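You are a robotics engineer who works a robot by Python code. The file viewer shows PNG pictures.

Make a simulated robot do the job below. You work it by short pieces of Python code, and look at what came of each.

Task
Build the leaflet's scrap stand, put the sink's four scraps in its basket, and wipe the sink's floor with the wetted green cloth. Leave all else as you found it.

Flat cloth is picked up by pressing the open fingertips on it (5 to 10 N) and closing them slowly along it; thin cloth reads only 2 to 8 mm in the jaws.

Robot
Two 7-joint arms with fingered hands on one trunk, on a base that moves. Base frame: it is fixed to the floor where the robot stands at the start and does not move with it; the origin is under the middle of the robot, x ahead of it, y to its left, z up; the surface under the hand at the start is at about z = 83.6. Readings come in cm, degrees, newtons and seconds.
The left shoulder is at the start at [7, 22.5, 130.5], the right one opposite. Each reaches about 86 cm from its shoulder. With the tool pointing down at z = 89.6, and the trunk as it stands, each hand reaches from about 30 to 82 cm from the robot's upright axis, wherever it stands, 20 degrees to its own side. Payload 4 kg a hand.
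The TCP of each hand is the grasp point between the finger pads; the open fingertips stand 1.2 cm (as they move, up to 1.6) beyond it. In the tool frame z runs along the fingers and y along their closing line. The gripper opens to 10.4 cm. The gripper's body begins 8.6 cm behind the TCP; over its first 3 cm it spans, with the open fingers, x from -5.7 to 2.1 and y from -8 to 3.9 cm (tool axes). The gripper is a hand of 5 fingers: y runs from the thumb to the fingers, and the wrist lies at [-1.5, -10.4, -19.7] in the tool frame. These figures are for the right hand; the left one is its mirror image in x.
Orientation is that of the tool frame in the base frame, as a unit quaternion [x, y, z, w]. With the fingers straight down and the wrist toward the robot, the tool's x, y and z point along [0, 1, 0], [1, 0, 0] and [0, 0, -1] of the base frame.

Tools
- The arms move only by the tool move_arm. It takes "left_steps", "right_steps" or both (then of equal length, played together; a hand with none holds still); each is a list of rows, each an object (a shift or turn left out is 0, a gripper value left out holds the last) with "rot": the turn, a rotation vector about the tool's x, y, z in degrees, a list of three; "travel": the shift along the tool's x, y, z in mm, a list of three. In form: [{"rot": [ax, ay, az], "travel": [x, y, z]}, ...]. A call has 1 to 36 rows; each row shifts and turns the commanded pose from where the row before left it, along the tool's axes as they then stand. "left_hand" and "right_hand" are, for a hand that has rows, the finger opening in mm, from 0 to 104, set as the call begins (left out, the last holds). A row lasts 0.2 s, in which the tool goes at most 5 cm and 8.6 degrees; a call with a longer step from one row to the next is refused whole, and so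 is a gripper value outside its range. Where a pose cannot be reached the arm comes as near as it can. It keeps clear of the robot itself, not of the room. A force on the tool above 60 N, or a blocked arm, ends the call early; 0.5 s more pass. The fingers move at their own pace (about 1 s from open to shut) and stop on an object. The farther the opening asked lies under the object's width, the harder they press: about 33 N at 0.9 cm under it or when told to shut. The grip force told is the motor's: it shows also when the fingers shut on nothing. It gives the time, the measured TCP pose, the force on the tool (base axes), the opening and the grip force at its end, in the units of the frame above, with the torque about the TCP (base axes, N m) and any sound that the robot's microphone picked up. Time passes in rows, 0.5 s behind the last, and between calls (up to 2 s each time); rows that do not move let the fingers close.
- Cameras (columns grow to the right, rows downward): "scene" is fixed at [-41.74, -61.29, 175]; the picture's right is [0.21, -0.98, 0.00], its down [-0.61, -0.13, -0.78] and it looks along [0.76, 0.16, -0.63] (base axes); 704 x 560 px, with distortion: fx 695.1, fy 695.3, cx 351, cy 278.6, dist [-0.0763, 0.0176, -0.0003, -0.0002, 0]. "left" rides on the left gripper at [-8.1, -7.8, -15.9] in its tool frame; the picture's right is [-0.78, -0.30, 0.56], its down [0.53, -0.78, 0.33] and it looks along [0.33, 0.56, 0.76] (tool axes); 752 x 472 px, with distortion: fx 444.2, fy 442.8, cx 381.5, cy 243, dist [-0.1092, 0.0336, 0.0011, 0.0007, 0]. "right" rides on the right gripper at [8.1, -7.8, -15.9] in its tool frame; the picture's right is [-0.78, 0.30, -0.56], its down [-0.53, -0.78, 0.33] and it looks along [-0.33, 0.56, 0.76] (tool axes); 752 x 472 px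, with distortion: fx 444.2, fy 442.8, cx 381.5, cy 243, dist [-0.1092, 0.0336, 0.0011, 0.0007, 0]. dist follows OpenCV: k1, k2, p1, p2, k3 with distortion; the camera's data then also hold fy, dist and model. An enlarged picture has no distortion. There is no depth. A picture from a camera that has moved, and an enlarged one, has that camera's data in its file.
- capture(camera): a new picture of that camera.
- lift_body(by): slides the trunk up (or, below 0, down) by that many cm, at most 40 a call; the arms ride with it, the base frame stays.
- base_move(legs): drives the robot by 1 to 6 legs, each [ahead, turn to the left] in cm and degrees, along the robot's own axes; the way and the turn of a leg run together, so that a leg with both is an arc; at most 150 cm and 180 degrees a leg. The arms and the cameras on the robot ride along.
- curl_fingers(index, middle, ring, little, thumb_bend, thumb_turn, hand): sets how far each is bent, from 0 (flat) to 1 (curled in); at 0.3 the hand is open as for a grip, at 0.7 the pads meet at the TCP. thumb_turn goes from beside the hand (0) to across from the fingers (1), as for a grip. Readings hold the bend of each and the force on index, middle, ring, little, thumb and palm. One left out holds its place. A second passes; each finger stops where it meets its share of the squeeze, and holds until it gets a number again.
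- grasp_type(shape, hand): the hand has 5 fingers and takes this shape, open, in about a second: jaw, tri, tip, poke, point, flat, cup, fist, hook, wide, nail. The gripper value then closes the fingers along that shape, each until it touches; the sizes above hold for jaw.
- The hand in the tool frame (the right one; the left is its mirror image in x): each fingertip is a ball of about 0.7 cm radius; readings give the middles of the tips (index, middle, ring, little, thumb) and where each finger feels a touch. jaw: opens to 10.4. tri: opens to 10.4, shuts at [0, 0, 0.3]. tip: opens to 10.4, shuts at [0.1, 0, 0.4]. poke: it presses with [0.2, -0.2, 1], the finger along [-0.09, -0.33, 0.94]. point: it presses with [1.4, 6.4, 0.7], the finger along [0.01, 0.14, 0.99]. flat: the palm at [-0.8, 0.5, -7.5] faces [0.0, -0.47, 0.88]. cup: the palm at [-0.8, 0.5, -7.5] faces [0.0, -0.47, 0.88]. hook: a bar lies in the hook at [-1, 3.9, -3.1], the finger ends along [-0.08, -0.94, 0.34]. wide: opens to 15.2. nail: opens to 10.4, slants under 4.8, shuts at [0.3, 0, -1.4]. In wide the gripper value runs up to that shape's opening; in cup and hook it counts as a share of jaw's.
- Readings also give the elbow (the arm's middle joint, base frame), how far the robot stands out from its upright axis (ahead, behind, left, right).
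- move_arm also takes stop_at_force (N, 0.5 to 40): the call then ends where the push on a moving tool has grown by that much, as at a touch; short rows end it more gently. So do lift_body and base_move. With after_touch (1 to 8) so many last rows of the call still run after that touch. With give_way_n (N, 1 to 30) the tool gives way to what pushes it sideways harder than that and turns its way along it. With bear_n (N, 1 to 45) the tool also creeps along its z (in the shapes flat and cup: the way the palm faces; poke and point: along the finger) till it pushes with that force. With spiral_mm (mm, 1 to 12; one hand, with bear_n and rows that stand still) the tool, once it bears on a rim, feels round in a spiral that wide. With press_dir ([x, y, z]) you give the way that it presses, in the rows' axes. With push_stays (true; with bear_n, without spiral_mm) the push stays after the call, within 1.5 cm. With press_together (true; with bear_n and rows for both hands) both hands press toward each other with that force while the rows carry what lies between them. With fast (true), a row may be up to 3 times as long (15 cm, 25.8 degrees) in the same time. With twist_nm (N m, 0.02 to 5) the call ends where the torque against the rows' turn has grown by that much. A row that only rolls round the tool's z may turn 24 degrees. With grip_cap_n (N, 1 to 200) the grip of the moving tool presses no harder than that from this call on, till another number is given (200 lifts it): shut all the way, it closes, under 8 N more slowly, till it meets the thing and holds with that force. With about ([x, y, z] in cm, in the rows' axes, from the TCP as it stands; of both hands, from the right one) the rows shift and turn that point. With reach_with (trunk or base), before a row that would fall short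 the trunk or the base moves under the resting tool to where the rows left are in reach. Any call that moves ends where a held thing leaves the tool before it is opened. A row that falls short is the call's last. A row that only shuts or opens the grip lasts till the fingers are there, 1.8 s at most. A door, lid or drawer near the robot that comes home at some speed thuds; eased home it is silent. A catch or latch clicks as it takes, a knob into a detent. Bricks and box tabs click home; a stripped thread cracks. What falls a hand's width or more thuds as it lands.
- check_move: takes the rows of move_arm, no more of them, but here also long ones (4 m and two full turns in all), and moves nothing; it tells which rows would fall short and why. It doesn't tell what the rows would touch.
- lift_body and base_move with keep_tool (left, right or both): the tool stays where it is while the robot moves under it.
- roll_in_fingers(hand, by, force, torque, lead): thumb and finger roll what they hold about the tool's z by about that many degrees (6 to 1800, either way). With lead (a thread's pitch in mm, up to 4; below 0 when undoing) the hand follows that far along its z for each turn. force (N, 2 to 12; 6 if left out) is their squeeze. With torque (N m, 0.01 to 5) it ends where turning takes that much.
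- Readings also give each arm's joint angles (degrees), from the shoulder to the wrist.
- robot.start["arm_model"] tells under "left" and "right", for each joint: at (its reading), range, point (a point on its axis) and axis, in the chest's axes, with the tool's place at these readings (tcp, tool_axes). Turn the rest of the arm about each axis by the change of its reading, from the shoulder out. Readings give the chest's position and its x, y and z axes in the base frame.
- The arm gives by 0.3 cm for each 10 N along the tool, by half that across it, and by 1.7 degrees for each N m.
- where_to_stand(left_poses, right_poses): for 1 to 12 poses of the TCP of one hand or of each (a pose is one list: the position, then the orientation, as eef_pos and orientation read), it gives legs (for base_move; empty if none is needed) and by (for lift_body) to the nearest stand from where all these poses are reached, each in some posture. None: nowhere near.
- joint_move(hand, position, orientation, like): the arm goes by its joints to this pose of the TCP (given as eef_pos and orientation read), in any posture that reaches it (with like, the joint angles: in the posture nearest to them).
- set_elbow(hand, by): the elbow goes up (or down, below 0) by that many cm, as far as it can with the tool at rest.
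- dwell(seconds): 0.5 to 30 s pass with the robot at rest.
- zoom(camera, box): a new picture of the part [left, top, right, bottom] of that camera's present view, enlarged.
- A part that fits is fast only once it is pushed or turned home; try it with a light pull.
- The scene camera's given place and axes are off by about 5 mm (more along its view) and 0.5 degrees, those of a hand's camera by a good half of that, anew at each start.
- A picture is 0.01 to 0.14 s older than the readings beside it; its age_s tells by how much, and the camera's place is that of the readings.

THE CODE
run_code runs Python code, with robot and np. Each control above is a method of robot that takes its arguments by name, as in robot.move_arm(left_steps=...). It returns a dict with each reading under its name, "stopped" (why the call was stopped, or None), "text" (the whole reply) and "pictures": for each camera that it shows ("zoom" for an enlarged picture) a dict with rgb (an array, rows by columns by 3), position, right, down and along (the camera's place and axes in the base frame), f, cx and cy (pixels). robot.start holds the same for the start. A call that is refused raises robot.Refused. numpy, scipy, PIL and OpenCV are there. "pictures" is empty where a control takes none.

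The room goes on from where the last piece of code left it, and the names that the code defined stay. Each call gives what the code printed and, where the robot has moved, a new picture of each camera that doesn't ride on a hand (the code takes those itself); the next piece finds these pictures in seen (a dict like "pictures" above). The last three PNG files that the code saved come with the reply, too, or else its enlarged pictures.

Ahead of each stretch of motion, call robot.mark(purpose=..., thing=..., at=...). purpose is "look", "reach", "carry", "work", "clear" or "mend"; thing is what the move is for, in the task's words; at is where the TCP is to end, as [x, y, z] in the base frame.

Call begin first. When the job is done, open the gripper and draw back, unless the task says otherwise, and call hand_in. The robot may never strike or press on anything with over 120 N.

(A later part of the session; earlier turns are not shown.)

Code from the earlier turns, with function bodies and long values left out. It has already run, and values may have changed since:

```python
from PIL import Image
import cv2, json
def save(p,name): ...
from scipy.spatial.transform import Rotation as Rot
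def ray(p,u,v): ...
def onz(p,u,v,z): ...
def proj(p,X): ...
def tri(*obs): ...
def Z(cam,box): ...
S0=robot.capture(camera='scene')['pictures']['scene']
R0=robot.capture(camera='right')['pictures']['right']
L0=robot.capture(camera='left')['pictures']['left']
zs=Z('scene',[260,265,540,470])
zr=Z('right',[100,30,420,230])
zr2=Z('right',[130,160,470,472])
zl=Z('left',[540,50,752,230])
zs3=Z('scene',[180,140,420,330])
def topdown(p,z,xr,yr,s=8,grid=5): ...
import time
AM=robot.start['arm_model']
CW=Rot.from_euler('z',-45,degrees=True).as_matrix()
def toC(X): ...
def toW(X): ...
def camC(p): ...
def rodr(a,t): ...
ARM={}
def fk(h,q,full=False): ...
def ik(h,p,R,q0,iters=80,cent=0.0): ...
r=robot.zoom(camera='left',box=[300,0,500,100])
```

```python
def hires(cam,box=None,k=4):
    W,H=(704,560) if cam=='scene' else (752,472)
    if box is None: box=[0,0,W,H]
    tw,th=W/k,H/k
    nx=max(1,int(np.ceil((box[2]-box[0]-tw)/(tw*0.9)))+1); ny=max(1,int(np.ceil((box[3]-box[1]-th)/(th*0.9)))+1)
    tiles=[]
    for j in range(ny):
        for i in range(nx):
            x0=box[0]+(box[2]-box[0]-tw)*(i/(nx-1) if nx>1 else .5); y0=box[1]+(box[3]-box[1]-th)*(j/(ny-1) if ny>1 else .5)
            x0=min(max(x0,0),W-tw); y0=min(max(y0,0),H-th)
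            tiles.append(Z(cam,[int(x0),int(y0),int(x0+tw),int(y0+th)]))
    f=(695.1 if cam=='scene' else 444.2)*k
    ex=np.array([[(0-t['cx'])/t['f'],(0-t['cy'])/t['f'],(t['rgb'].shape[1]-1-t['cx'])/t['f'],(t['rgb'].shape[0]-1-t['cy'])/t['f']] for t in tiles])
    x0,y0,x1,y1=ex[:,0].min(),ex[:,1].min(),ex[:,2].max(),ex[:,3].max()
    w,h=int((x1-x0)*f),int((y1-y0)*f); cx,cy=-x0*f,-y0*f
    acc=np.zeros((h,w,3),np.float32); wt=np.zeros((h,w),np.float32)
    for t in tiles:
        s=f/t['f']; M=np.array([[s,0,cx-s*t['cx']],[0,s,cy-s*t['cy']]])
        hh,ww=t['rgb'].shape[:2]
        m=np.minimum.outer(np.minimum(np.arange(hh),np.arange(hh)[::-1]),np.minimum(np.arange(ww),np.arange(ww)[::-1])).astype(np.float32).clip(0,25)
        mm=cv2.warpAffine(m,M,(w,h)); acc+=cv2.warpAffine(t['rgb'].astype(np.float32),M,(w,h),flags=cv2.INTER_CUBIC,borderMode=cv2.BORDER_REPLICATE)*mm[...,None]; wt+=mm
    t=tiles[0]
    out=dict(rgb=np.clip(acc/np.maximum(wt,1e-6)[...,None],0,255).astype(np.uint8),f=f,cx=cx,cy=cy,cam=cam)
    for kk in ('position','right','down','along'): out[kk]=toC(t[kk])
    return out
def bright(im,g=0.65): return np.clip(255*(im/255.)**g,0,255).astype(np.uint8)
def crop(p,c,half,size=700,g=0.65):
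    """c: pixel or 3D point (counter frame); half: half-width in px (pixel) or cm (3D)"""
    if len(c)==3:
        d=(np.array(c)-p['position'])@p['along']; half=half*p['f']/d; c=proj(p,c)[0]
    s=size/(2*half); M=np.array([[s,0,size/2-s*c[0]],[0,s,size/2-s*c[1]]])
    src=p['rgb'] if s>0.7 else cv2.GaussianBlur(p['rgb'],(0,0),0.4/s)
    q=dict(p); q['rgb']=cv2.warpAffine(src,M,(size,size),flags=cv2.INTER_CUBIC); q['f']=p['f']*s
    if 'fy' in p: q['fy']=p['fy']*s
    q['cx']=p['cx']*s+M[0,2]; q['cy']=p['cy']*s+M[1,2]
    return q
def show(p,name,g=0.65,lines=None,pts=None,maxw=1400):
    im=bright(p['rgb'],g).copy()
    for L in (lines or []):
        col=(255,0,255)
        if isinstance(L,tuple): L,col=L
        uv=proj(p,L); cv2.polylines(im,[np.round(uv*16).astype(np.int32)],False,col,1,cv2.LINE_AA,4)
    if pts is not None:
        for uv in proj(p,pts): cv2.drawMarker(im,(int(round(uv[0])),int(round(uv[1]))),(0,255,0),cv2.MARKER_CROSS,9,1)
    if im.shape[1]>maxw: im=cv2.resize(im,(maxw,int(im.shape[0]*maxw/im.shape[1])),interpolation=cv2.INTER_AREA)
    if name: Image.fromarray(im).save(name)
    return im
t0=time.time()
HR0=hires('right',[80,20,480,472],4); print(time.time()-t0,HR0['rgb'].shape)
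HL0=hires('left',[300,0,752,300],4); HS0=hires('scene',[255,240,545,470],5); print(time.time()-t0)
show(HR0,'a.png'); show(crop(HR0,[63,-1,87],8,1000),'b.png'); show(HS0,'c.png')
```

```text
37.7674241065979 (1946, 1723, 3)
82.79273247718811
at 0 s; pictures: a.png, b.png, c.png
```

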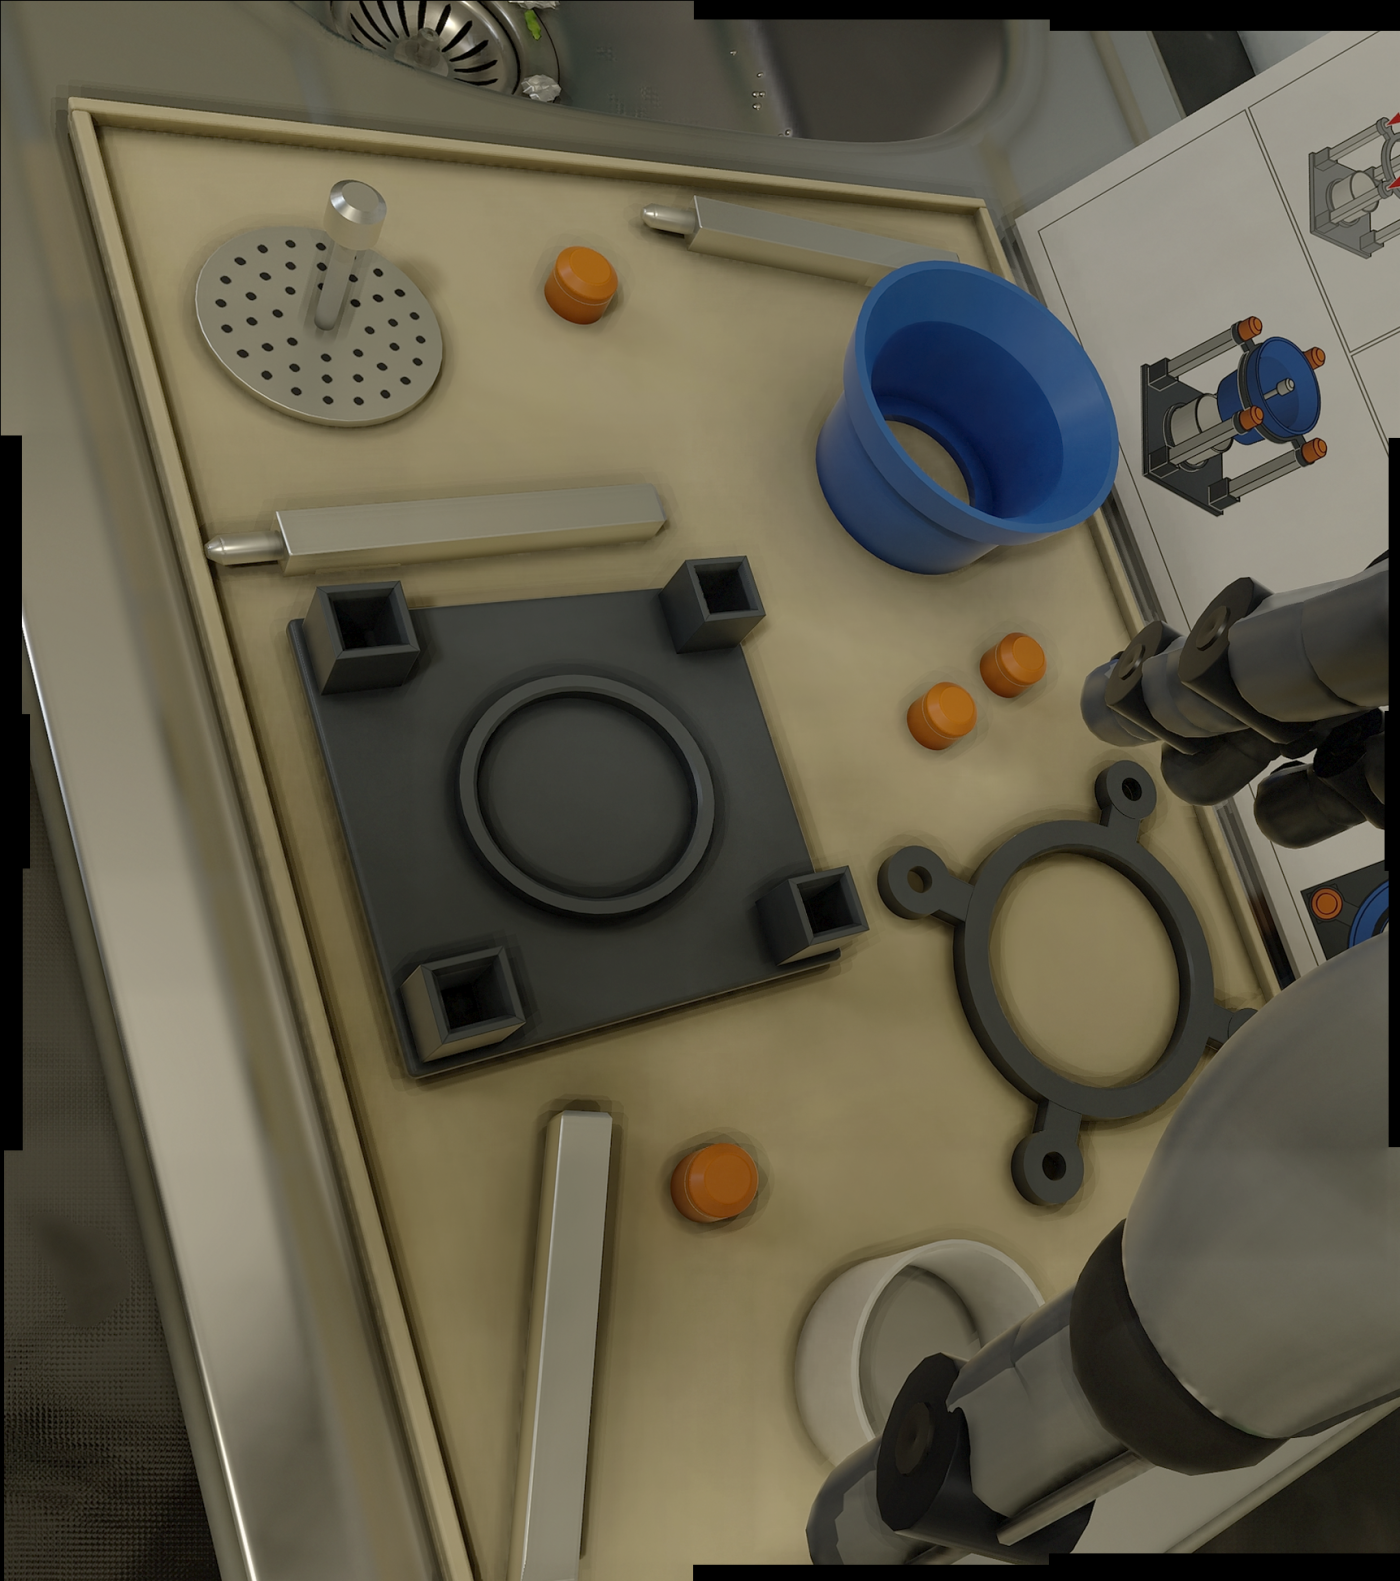

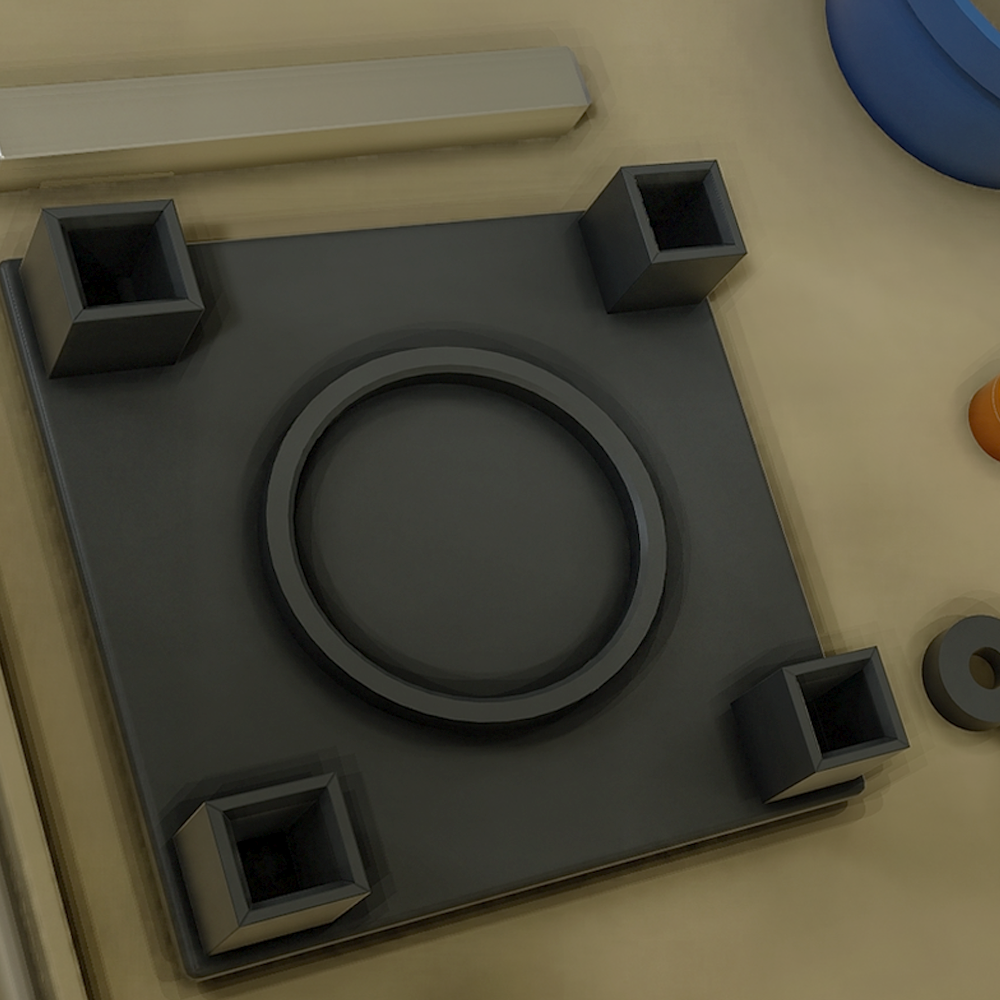

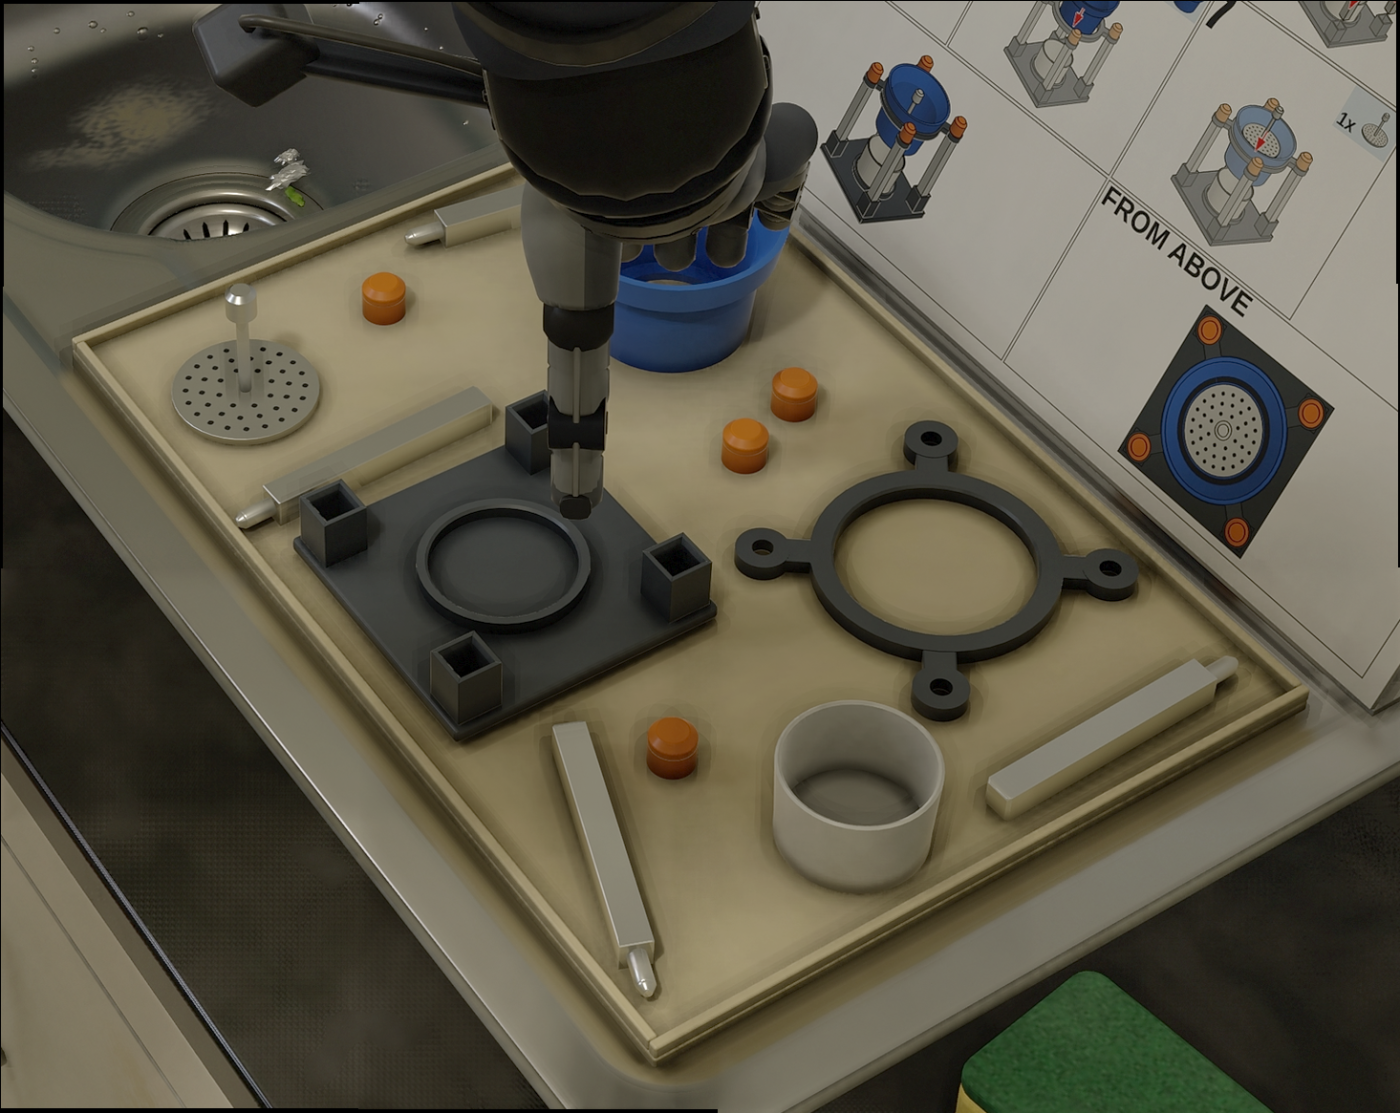

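```python
U=np.array([1.,0,0]);V=np.array([0,1.,0]);UP=np.array([0,0,1.])
def Rz(d): return Rot.from_euler('z',d,degrees=True).as_matrix()
def unit(v): v=np.array(v,float); return v/np.linalg.norm(v)
def frame(z,y):
    z=unit(z); y=unit(np.array(y,float)-z*(np.array(y,float)@z)); return np.stack([np.cross(y,z),y,z],1)
def down(yaw): return frame(-UP,Rz(yaw)@U)
def post_pick(a,sgn,t):
    # sgn=+1: pin toward tool +x ; t: tilt (fingers point toward the post's foot)
    a=unit(a); t=np.radians(t); z=-np.cos(t)*UP-np.sin(t)*a; x=sgn*(np.cos(t)*a-np.sin(t)*UP); return np.stack([x,np.cross(z,x),z],1)
def post_ins(yaw,sgn,t):
    hdir=Rz(yaw)@U; t=np.radians(t); z=np.cos(t)*hdir-np.sin(t)*UP; x=sgn*(np.cos(t)*UP+np.sin(t)*hdir); return np.stack([x,np.cross(z,x),z],1)
rng=np.random.default_rng(0)
def tochest(st,p,R):
    Rb=Rz(st[2]); return Rb.T@(np.array(p,float)-np.array([st[0],st[1],st[3]])),Rb.T@R
def arm_circle(h,st,p,R,n=36):
    """closed-form-like sampling of the postures: numeric IK from seeds"""
    pc,Rc=tochest(st,p,R); out=[]
    A=ARM[h]
    w=pc+Rc@np.array([-1.5 if h=='right' else 1.5,-10.4,-19.7]); d=np.linalg.norm(w-A['pt'][1])
    if d>63.8: return [],d
    for s in range(n):
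        q0=np.array([rng.uniform(0,90),rng.uniform(0,80),rng.uniform(-70,70),80,rng.uniform(-150,150),rng.uniform(-90,90),rng.uniform(-150,150)])
        q,e=ik(h,pc,Rc,q0,iters=40)
        if e<0.1: out.append(q)
    return out,d
def margin(h,q): A=ARM[h]; return min((q-A['rng'][:,0]).min(),(A['rng'][:,1]-q).min())
posts={'P1':([62.7,7.2,86],[-1,-0.04,0]),'P2':([75,16.9,86],[-0.98,0.16,0]),'P3':([58,-15.5,86],[-0.37,-0.93,0]),'P4':([79,-19,86],[1,0,0])}
t0=time.time()
for st in [(0,0,45,120),(7,4,20,120),(9,3.7,0,120)]:
    print('stand',st)
    for k,(p,a) in posts.items():
        for h in ('right','left'):
            s='' 
            for nm,t in (('thumbup',40),('thumbup',5),('thumbdown',5)):
                sg=(1 if nm=='thumbup' else -1)*(1 if h=='right' else -1)
                o,d=arm_circle(h,st,p,post_pick(a,sg,t),n=6)
                s+=' | %s%d d=%.0f n=%d m=%.0f'%(nm,t,d,len(o),max([margin(h,q) for q in o],default=-1))
            print(k,h,s)
print(time.time()-t0)
```

```text
stand (0, 0, 45, 120)
P1 right  | thumbup40 d=36 n=5 m=26 | thumbup5 d=45 n=5 m=46 | thumbdown5 d=50 n=2 m=6
P1 left  | thumbup40 d=64 n=0 m=-1 | thumbup5 d=74 n=0 m=-1 | thumbdown5 d=76 n=0 m=-1
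P2 right  | thumbup40 d=49 n=6 m=33 | thumbup5 d=57 n=5 m=60 | thumbdown5 d=67 n=0 m=-1
P2 left  | thumbup40 d=79 n=0 m=-1 | thumbup5 d=89 n=0 m=-1 | thumbdown5 d=84 n=0 m=-1
P3 right  | thumbup40 d=50 n=3 m=41 | thumbup5 d=50 n=5 m=42 | thumbdown5 d=30 n=6 m=13
P3 left  | thumbup40 d=72 n=0 m=-1 | thumbup5 d=69 n=0 m=-1 | thumbdown5 d=90 n=0 m=-1
P4 right  | thumbup40 d=72 n=0 m=-1 | thumbup5 d=60 n=5 m=27 | thumbdown5 d=66 n=0 m=-1
P4 left  | thumbup40 d=115 n=0 m=-1 | thumbup5 d=104 n=0 m=-1 | thumbdown5 d=99 n=0 m=-1
stand (7, 4, 20, 120)
P1 right  | thumbup40 d=37 n=6 m=27 | thumbup5 d=46 n=2 m=33 | thumbdown5 d=52 n=0 m=-1
P1 left  | thumbup40 d=49 n=5 m=27 | thumbup5 d=59 n=5 m=20 | thumbdown5 d=64 n=0 m=-1
P2 right  | thumbup40 d=50 n=3 m=52 | thumbup5 d=58 n=4 m=44 | thumbdown5 d=69 n=0 m=-1
P2 left  | thumbup40 d=62 n=6 m=23 | thumbup5 d=72 n=0 m=-1 | thumbdown5 d=69 n=0 m=-1
P3 right  | thumbup40 d=48 n=6 m=20 | thumbup5 d=49 n=4 m=16 | thumbdown5 d=30 n=2 m=6
P3 left  | thumbup40 d=65 n=0 m=-1 | thumbup5 d=60 n=0 m=-1 | thumbdown5 d=80 n=0 m=-1
P4 right  | thumbup40 d=72 n=0 m=-1 | thumbup5 d=60 n=6 m=16 | thumbdown5 d=64 n=0 m=-1
P4 left  | thumbup40 d=104 n=0 m=-1 | thumbup5 d=94 n=0 m=-1 | thumbdown5 d=86 n=0 m=-1
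stand (9, 3.7, 0, 120)
P1 right  | thumbup40 d=43 n=5 m=40 | thumbup5 d=51 n=5 m=44 | thumbdown5 d=58 n=3 m=7
P1 left  | thumbup40 d=40 n=4 m=34 | thumbup5 d=49 n=4 m=45 | thumbdown5 d=55 n=0 m=-1
P2 right  | thumbup40 d=56 n=6 m=25 | thumbup5 d=64 n=0 m=-1 | thumbdown5 d=75 n=0 m=-1
P2 left  | thumbup40 d=53 n=3 m=54 | thumbup5 d=62 n=5 m=34 | thumbdown5 d=59 n=4 m=10
P3 right  | thumbup40 d=52 n=5 m=36 | thumbup5 d=54 n=4 m=25 | thumbdown5 d=35 n=4 m=22
P3 left  | thumbup40 d=59 n=0 m=-1 | thumbup5 d=52 n=4 m=12 | thumbdown5 d=72 n=0 m=-1
P4 right  | thumbup40 d=77 n=0 m=-1 | thumbup5 d=66 n=0 m=-1 | thumbdown5 d=69 n=0 m=-1
P4 left  | thumbup40 d=95 n=0 m=-1 | thumbup5 d=85 n=0 m=-1 | thumbdown5 d=76 n=0 m=-1
3.188110828399658
at 0 s; pictures: none, as the robot has not moved
```

```python
from scipy.spatial.transform import Slerp
from scipy.ndimage import gaussian_filter1d
last=dict(robot.start)
def meas(h,r=None):
    r=r or last
    return toC(r[h+'_eef_pos']), CW.T@Rot.from_quat(r[h+'_orientation']).as_matrix()
cmd={h:meas(h) for h in ('left','right')}
def ang(Ra,Rb): return np.degrees(np.linalg.norm(Rot.from_matrix(Ra.T@Rb).as_rotvec()))
def stand_(r=None):
    r=r or last; x,y,hd=r['robot x, y, heading']; c=toC(r['chest position']); return (c[0],c[1],hd+45,c[2])
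def path(start,wps,v=3.5,w=7.0,sig=0.7):
    """wps: (p,R[,speed share]); gives poses, one a row"""
    P=[np.array(start[0],float)];Rs=[start[1]];T=[0.]
    for wp in wps:
        p=np.array(wp[0],float); R=wp[1] if wp[1] is not None else Rs[-1]; k=wp[2] if len(wp)>2 else 1
        T.append(T[-1]+max(np.linalg.norm(p-P[-1])/v/k,ang(Rs[-1],R)/w/k,0.05)); P.append(p); Rs.append(R)
    pad=2*sig; n=int(np.ceil(T[-1]+2*pad-0.5)); sub=20
    tt=np.linspace(-pad-4*sig,T[-1]+pad+4*sig,int((T[-1]+2*pad+8*sig)*sub)); tc=tt.clip(0,T[-1]); dt=tt[1]-tt[0]
    P=np.array(P); pp=np.stack([np.interp(tc,T,P[:,i]) for i in range(3)],1)
    qq=Slerp(T,Rot.from_matrix(Rs))(tc).as_quat()
    for i in range(1,len(qq)):
        if qq[i]@qq[i-1]<0: qq[i]*=-1
    if sig>0:
        pp=gaussian_filter1d(pp,sig/dt,axis=0,mode='nearest'); qq=gaussian_filter1d(qq,sig/dt,axis=0,mode='nearest')
    ts=np.linspace(-pad,T[-1]+pad,max(n,1)+1)[1:]
    out=[(np.array([np.interp(t,tt,pp[:,i]) for i in range(3)]),Rot.from_quat([np.interp(t,tt,qq[:,i]) for i in range(4)]).as_matrix()) for t in ts]
    out[-1]=(P[-1],Rs[-1]); return out
def line(start,p,R=None,n=4):
    R=start[1] if R is None else R; s=Slerp([0,1],Rot.from_matrix([start[1],R]))
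    return [(start[0]+(np.array(p,float)-start[0])*k/n,s(k/n).as_matrix()) for k in range(1,n+1)]
def rows(start,poses):
    out=[];p,R=start
    for q,S in poses:
        out.append({'rot':[round(float(x),4) for x in np.degrees(Rot.from_matrix(R.T@S).as_rotvec())],'travel':[round(float(x),3) for x in 10*R.T@(q-p)]}); p,R=q,S
    return out
def chk(**ps):
    kw={h+'_steps':rows(cmd[h],p) for h,p in ps.items()}
    n=max(len(x) for x in kw.values())
    for k in kw: kw[k]+= [{'rot':[0,0,0],'travel':[0,0,0]}]*(n-len(kw[k]))
    return robot.check_move(**kw)
LOG=[]
def rep(r,hs=('right',)):
    print('t=%.1f'%r['time_s'],'STOPPED: %s'%r['stopped'] if r['stopped'] else '', 'chest z %.1f'%r['chest position'][2])
    known=('time_s','left_','right_','trunk travel','robot x','stands out','chest ')
    for ln in r['text'].split('\n'):
        if ln.strip() and not ln.startswith(known): print('  >',ln)
    for h in hs:
        p,R=meas(h,r)
        print(' ',h,'p',p,'d_cmd',p-cmd[h][0],'rot',np.degrees(Rot.from_matrix(R@cmd[h][1].T).as_rotvec()),'F',toC(r[h+'_ft_force']),'T',toC(r[h+'_ft_torque']),'w',r[h+'_width'],'g',r[h+'_gripper_force'])
        print('    ff',r[h+'_finger forces'],'q',r[h+'_joint angles'],'elb',toC(r[h+'_elbow']))
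        for k in r:
            if k.startswith(h) and k.split('_',1)[1] not in ('eef_pos','orientation','ft_force','ft_torque','width','gripper_force','shape','bend','finger forces','fingertips','joint angles','elbow'): print('   ',k,r[k])
def upd(r,hs=('right',),quiet=False):
    global last
    last=r; LOG.append(({h:cmd[h] for h in cmd},{k:v for k,v in r.items() if k!='pictures'}))
    if not quiet: rep(r,hs)
    return r
def mv(left=None,right=None,lh=None,rh=None,quiet=False,**kw):
    ps={h:list(p) for h,p in (('left',left),('right',right)) if p is not None}
    n=max(len(p) for p in ps.values())
    for h in ps: ps[h]+=[ps[h][-1]]*(n-len(ps[h]))
    if lh is not None: kw['left_hand']=lh
    if rh is not None: kw['right_hand']=rh
    nch=int(np.ceil(n/36)); edges=np.linspace(0,n,nch+1).round().astype(int)
    for a,b in zip(edges[:-1],edges[1:]):
        r=robot.move_arm(**{h+'_steps':rows(cmd[h],p[a:b]) for h,p in ps.items()},**kw)
        for h in ps: cmd[h]=ps[h][b-1]
        upd(r,tuple(ps),quiet and not r['stopped'])
        if r['stopped'] or any(k in kw for k in ('bear_n','give_way_n')):
            for h in ps: cmd[h]=meas(h)
            if r['stopped']: break
    return r
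def mark(purpose,thing,at): robot.mark(purpose=purpose,thing=thing,at=[round(float(x),1) for x in toW(at)])
def lift(by,**kw):
    r=robot.lift_body(by=by,**kw)
    for h in cmd:
        if kw.get('keep_tool') not in (h,'both'): cmd[h]=(cmd[h][0]+UP*by,cmd[h][1])
    return upd(r,('left','right'))
print(chk(right=path(cmd['right'],[([67,-17,95],down(45))])))
mark('reach','scrap stand: cup',cmd['right'][0]-UP*9)
r=lift(-9)
HR1=hires('right',[40,0,520,472],3); show(HR1,'a.png')
```

```text
{'stopped': None, 'text': 'every row is in reach\nright fingertips at the last pose, as now bent (base frame): [[41.0, -58.7, 94.7], [41.1, -60.4, 94.6], [41.1, -62.1, 95.0], [40.9, -63.6, 96.9], [29.3, -59.3, 94.8]]', 'every row is in reach': '', 'right fingertips at the last pose, as now bent (base frame)': [[41.0, -58.7, 94.7], [41.1, -60.4, 94.6], [41.1, -62.1, 95.0], [40.9, -63.6, 96.9], [29.3, -59.3, 94.8]], 'pictures': {}}
t=1.7  chest z 121.6
  left p [43.74 42.26 96.52] d_cmd [0.03 0.03 0.35] rot [0. 0. 0.] F [-0.99  0.99  0.4 ] T [ 0.04 -0.01  0.01] w 10.36 g 0.0
    ff [0.0, 0.1, 0.1, 0.1, 0.0, 0.0] q [57.5, 7.7, -55.5, 87.7, 21.1, -93.3, 54.2] elb [  7.04  43.13 104.82]
  right p [ 60.13 -10.92  95.87] d_cmd [-0.11 -0.01  0.06] rot [0. 0. 0.] F [-0.07 -0.49 -0.3 ] T [-0.01 -0.04 -0.02] w 10.37 g 0.0
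    ff [0.0, 0.0, 0.1, 0.0, 0.0, 0.0] q [2.1, 129.8, -54.3, 122.2, 93.7, 5.6, 18.3] elb [ 39.77 -29.28 141.37]
at 2 s; pictures: scene, a.png
```

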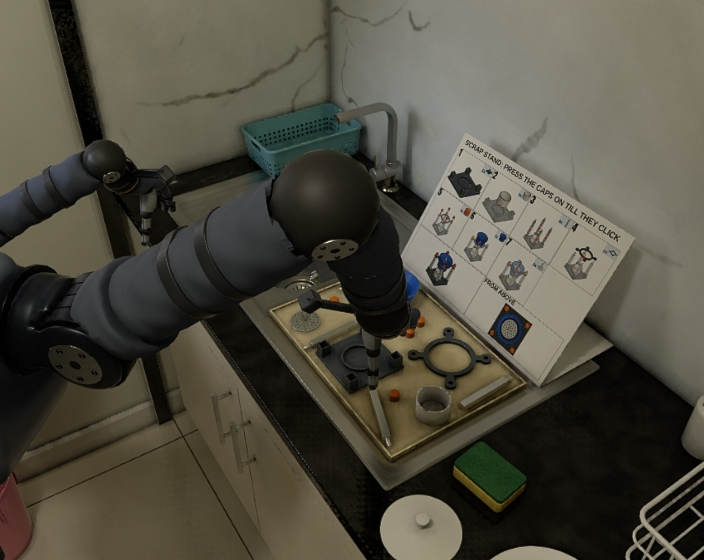

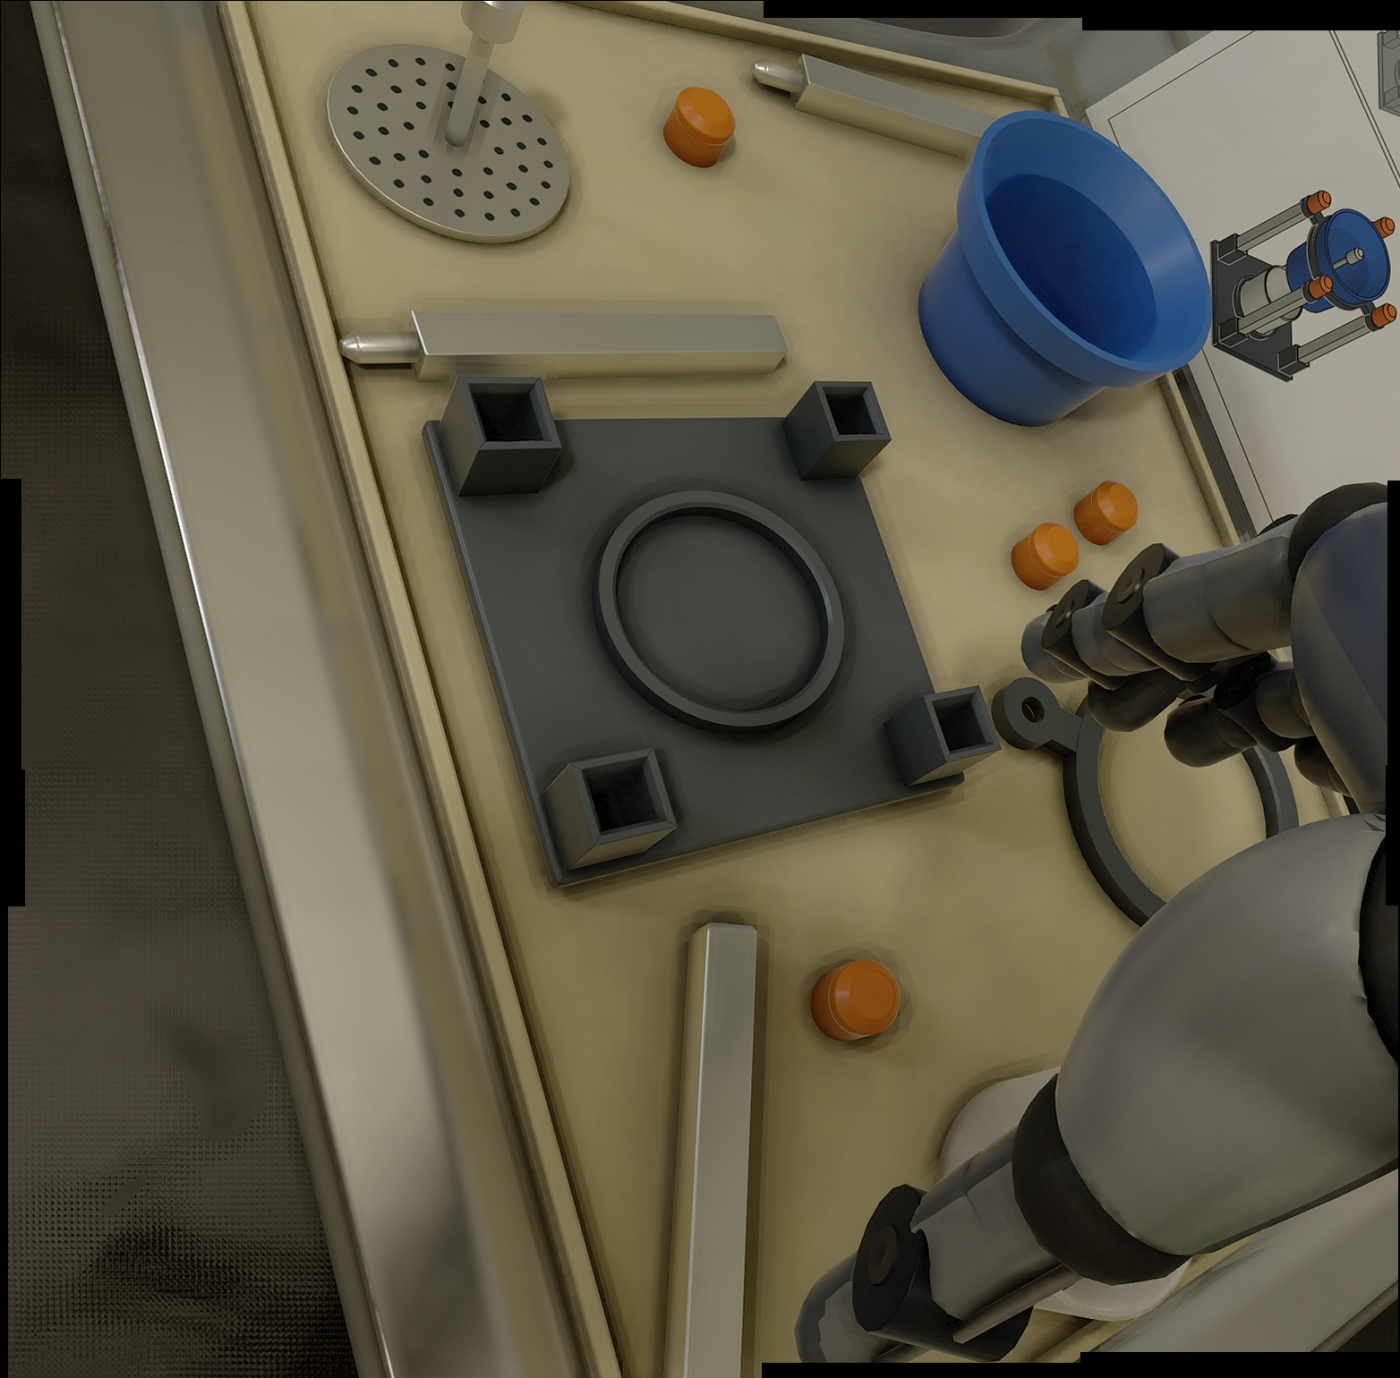

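```python
def disp(p,maxw=1400):
    w=p['rgb'].shape[1]
    if w<=maxw: return p
    s=maxw/w; q=dict(p); q['rgb']=cv2.resize(p['rgb'],(maxw,int(p['rgb'].shape[0]*s)),interpolation=cv2.INTER_AREA); q['f']=p['f']*s; q['cx']=(p['cx']+.5)*s-.5; q['cy']=(p['cy']+.5)*s-.5; return q
A0,A1,AS=disp(HR0),disp(HR1),disp(HS0)
obs={ # name: (A0),(A1),(AS)
'FL_fl':((316,586),(457,378),(299,497)),'FL_bl':((401,582),(542,377),(341,479)),'FL_br':((420,653),(560,448),(368,510)),'FL_fr':((337,659),(475,448),(324,528)),
'BL_fl':((688,560),(816,382),(505,405)),'BL_bl':((747,557),(871,382),None),'BL_br':((765,615),(891,439),None),'BL_fr':((706,621),(834,442),(531,434)),
'BR_fl':((789,878),(925,696),(642,552)),'BR_bl':((849,866),(979,687),(684,533)),'BR_br':((869,931),(1000,749),(711,567)),'BR_fr':((808,944),(945,760),(670,587)),
'FR_fl':((422,965),(574,763),(431,653)),'FR_bl':((505,947),(655,748),(473,631)),'FR_br':((526,1025),(677,821),(501,666)),'FR_fr':((444,1043),(596,840),(457,688)),
'hole1':((919,879),(1033,709),(763,547)),'P1tip':((205,548),(339,346),(236,521)),'P2tip':((642,215),(753,71),(405,240)),
'P1sl':((277,512),(413,311),(263,488)),'P1sr':((288,555),(424,357),(280,505)),'P2sl':((694,197),(803,55),(434,209)),'P2sr':((696,228),(805,83),(447,224)),
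}
PT={}
for k,o in obs.items():
    X,e=tri((A0,*o[0]),(A1,*o[1])); PT[k]=X
    print(k,X,e, '' if o[2] is None else np.array(o[2])-proj(AS,X)[0])
HS1=hires('scene',[215,85,425,215],5); show(HS1,'a.png')
HL1=hires('left',[330,0,752,330],2); show(HL1,'b.png')
```

```text
FL_fl [57.94  5.3  85.64] [0.0, 0.0] [-14.68 -54.4 ]
FL_bl [59.69  4.95 86.26] [0.01, 0.01] [-16.6  -48.37]
FL_br [59.67  3.12 86.1 ] [0.03, 0.03] [-14.98 -49.45]
FL_fr [57.82  3.29 85.9 ] [0.05, 0.05] [-14.73 -51.79]
BL_fl [67.57  5.07 85.92] [0.0, 0.0] [-23.37 -49.19]
BL_bl [69.26  4.9  86.18] [0.01, 0.01] 
BL_br [69.19  3.04 86.22] [0.0, 0.0] 
BL_fr [67.6   3.25 85.74] [0.01, 0.01] [-24.09 -50.39]
BR_fl [67.36 -4.58 86.08] [0.03, 0.03] [-27.08 -51.12]
BR_bl [69.29 -4.62 86.01] [0.02, 0.02] [-27.6 -51.9]
BR_br [69.15 -6.52 86.13] [0.01, 0.01] [-28.37 -48.12]
BR_fr [67.24 -6.44 86.14] [0.01, 0.01] [-26.22 -47.01]
FR_fl [57.76 -4.52 86.15] [0.02, 0.02] [-19.7  -53.59]
FR_bl [59.64 -4.56 86.14] [0.01, 0.01] [-22.04 -55.08]
FR_br [59.35 -6.51 86.83] [0.06, 0.06] [-17.69 -44.22]
FR_fr [57.67 -6.38 86.4 ] [0.03, 0.03] [-20.02 -47.73]
hole1 [72.67 -5.16 83.95] [0.02, 0.02] [-26.16 -49.78]
P1tip [56.3   7.75 83.1 ] [0.01, 0.01] [-10.58 -56.  ]
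P2tip [71.35 18.6  83.33] [0.0, 0.0] [-19.02 -42.56]
P1sl [57.91  8.1  84.16] [0.01, 0.01] [-13.79 -47.93]
P1sr [58.02  7.15 83.62] [0.0, 0.0] [-12.28 -54.43]
P2sl [72.89 18.73 84.26] [0.01, 0.01] [-18.55 -42.42]
P2sr [72.58 17.56 84.23] [0.01, 0.01] [-14.37 -45.43]
at 2 s; pictures: a.png, b.png
```

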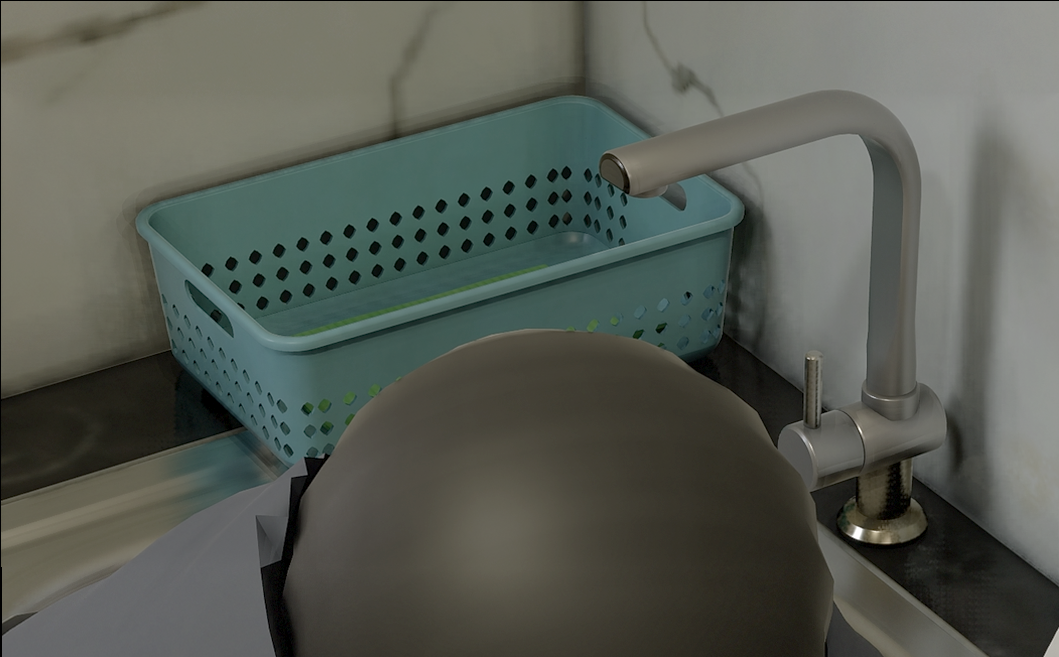

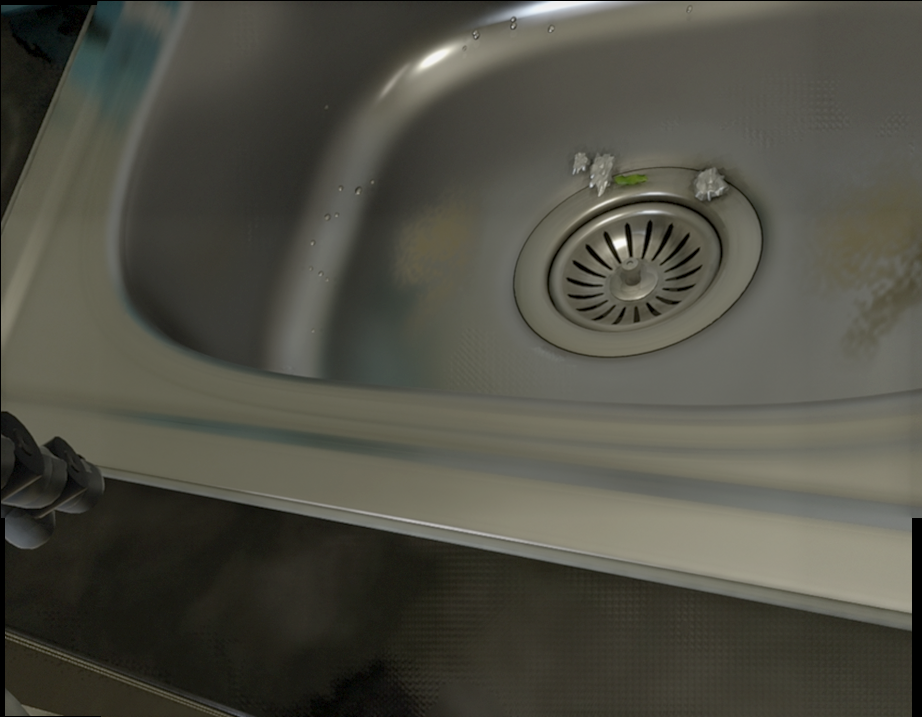

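```python
from scipy.optimize import minimize, least_squares
def cam_in_tool(h,p,pose):
    P,R=pose
    return R.T@(p['position']-P), R.T@np.stack([p['right'],p['down'],p['along']],1)
CT={'left':cam_in_tool('left',HL1,meas('left')),'right':cam_in_tool('right',HR1,meas('right'))}
print(CT)
print(cam_in_tool('right',HR0,meas('right',robot.start)))
def vcam(h,pose):
    P,R=pose; c,M=CT[h]; A=R@M
    return dict(position=P+R@c,right=A[:,0],down=A[:,1],along=A[:,2],f=444.2,fy=442.8,cx=381.5,cy=243.,dist=np.array([-0.1092,0.0336,0.0011,0.0007,0]))
roi=np.array([[63.5+a,-0.7+b,z] for a in (-7,7) for b in (-7,9) for z in (84,104)]+[[76,18,84],[79,-19,84]])
pl,Rl=cmd['left']; st=stand_()
def costL(x,pr=False):
    R=Rot.from_rotvec(x[3:]).as_matrix()@Rl; p=x[:3]; c=vcam('left',(p,R)); uv=proj(c,roi)
    J=np.linalg.norm(x[3:])**2*3+((c['position']-np.array([43,37,114]))**2).sum()*0.05
    J+=0.01*(np.maximum(uv[:,0]-735,0)**2+np.maximum(15-uv[:,1],0)**2+np.maximum(uv[:,1]-370,0)**2+np.maximum(np.minimum(400-uv[:,0],uv[:,1]-150),0)**2).sum()
    J+=max(34-p[1],0)**2+max(97-p[2],0)**2
    pc,Rc=tochest(st,p,R); d=np.linalg.norm(pc+Rc@np.array([1.5,-10.4,-19.7])-ARM['left']['pt'][1]); J+=max(d-57,0)**2*0.3
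    if pr: print(p,'\n',R,'\ncam',c['position'],'d',d,'turn',np.degrees(np.linalg.norm(x[3:])),'\n',uv.T)
    return J
o=minimize(costL,np.r_[52,37,98,0,0,-1.6],method='Powell'); costL(o.x,True)
OBS=(o.x[:3].copy(),Rot.from_rotvec(o.x[3:]).as_matrix()@Rl)
pL=path(cmd['left'],[OBS])
def simq(h,poses,q0=None,st=None,cent=0.05):
    q=np.array(last[h+'_joint angles']) if q0 is None else q0; st=st or stand_(); out=[]
    for p,R in poses:
        q,e=ik(h,*tochest(st,p,R),q,iters=30,cent=cent); out.append(np.r_[q,e])
    return np.array(out)
print(simq('left',pL)[::3]); print(chk(left=pL)['text'])
# cup from the right camera
for z in (87.5,88,88.5):
    P=np.array([onz(A0,u,v,z) for u,v in [(852,1375),(862,1310),(900,1259),(955,1240),(1010,1256),(1043,1297),(868,1438)]])
    f=least_squares(lambda x:np.hypot(P[:,0]-x[0],P[:,1]-x[1])-x[2],[67,-17,2.8]); print(z,f.x,f.fun)
```

```text
{'left': (array([ -8.09,  -7.93, -15.7 ]), array([[-0.78,  0.53,  0.33],
       [-0.3 , -0.78,  0.56],
       [ 0.56,  0.33,  0.76]])), 'right': (array([  8.18,  -7.99, -15.75]), array([[-0.78, -0.53, -0.34],
       [ 0.29, -0.78,  0.55],
       [-0.56,  0.33,  0.76]]))}
(array([  8.18,  -8.03, -16.04]), array([[-0.78, -0.53, -0.33],
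       [ 0.29, -0.78,  0.55],
       [-0.56,  0.33,  0.76]]))
[ 46.16  33.64 100.96] 
 [[ 0.08  0.99 -0.07]
 [ 0.65 -0.1  -0.75]
 [-0.75  0.01 -0.66]] 
cam [ 38.77  40.97 117.28] d 57.377076575889575 turn 69.71996256189692 
 [[615.52 736.92 520.62 633.74 550.49 635.16 458.17 529.39 370.8  568.9 ]
 [233.42  98.01 258.43 101.31 159.71  24.27 171.62  14.38 150.42 119.41]]
[[ 59.29   9.15 -58.21  87.81  24.24 -91.78  56.31   0.  ]
 [ 63.14  15.34 -60.32  88.21  44.23 -78.82  51.75   0.  ]
 [ 64.13  17.81 -59.21  82.31  67.67 -66.91  35.19   0.  ]
 [ 62.5   13.73 -53.83  69.8   89.74 -66.88  11.51   0.  ]
 [ 61.75   8.92 -49.29  60.32  98.08 -72.11  -0.51   0.  ]]
every row is in reach
left fingertips at the last pose, as now bent (base frame): [[59.6, -13.7, 101.4], [60.5, -13.1, 100.0], [61.7, -12.3, 99.0], [63.4, -10.5, 99.1], [52.6, -4.3, 100.9]]
87.5 [ 66.85 -17.65   2.95] [-0.01  0.03  0.01 -0.04  0.02  0.   -0.01]
88 [ 66.58 -17.54   2.9 ] [-0.01  0.03  0.01 -0.04  0.02  0.   -0.01]
88.5 [ 66.31 -17.44   2.86] [-0.01  0.02  0.01 -0.04  0.02  0.   -0.01]
at 2 s; pictures: scene
```

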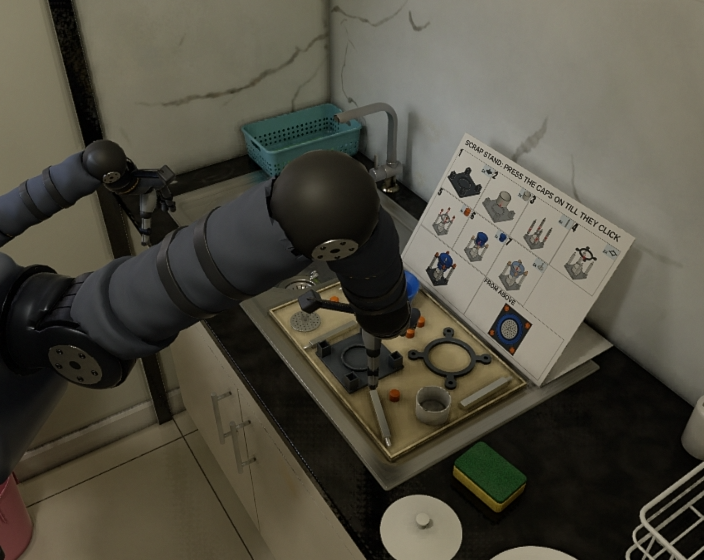

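```python
def shape(s,h='right'):
    r=robot.grasp_type(shape=s,hand=h); upd(r,(h,)); print('tips',r[h+'_fingertips'],'bend',r[h+'_bend']); return r
mark('reach','scrap stand: cup',[66.7,-17.6,87.3])
shape('tri')
pR=path(cmd['right'],[([66.5,-17.4,94],down(45))],v=1.0)
pL=path(cmd['left'],[OBS])
print(len(pR),len(pL))
r=mv(left=pL,right=pR,rh=85)
print(r['right_fingertips'])
POS={}
def snap(name,cam,box,k):
    p=hires(cam,box,k); p['cmd']=cmd.get(cam); p['name']=name; POS[name]=p
    if cam!='scene':
        c,M=cam_in_tool(cam,p,cmd[cam]); print(name,'cam in cmd tool',c,np.degrees(Rot.from_matrix(CT[cam][1].T@M).as_rotvec()))
    return p
HL2=snap('L2','left',[370,0,752,290],4); show(HL2,'a.png')
HR2=snap('R2','right',[40,0,600,472],2.5); show(HR2,'b.png')
```

```text
t=2.6  chest z 121.6
  right p [ 60.15 -10.92  95.88] d_cmd [-0.09 -0.02  0.07] rot [0. 0. 0.] F [ 0.57  0.28 -0.7 ] T [-0.01  0.01  0.  ] w 10.21 g 0.1
    ff [0.0, 0.0, 0.0, 0.0, 0.0, 0.0] q [2.1, 129.9, -54.3, 122.2, 93.9, 5.6, 18.2] elb [ 39.77 -29.28 141.37]
tips [[0.81, 5.82, 0.32], [-0.82, 5.88, 0.39], [-2.49, -0.71, -5.18], [-3.64, -0.92, -5.48], [0.07, -5.88, 0.23]] bend [0.31, 0.3, 0.93, 0.92, 0.3, 0.97]
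12 13
t=5.6  chest z 121.4
  > left joints allow a turn about the tool's z of: [40.0, -110.0]
  > right joints allow a turn about the tool's z of: [10.0, -360.0]
  left p [ 46.18  33.67 101.21] d_cmd [0.02 0.02 0.25] rot [-0.07 -0.05 -0.16] F [1.2  0.21 0.2 ] T [ 0.02  0.01 -0.01] w 10.36 g 0.1
    ff [0.0, 0.0, 0.0, 0.0, 0.0, 0.1] q [55.8, 1.4, -30.9, 60.2, 80.9, -82.8, -0.6] elb [  9.15  40.53 104.22]
Traceback (most recent call last):
  File "code13", line 9, in <module>
    r=mv(left=pL,right=pR,rh=85)
  File "code10", line 69, in mv
    upd(r,tuple(ps),quiet and not r['stopped'])
    ~~~^^^^^^^^^^^^^^^^^^^^^^^^^^^^^^^^^^^^^^^^
  File "code10", line 57, in upd
    if not quiet: rep(r,hs)
                  ~~~^^^^^^
  File "code10", line 53, in rep
    if k.startswith(h) and k.split('_',1)[1] not in ('eef_pos','orientation','ft_force','ft_torque','width','gripper_force','shape','bend','finger forces','fingertips','joint angles','elbow'): print('   ',k,r[k])
                           ~~~~~~~~~~~~~~^^^
IndexError: list index out of range
at 6 s; pictures: scene
```

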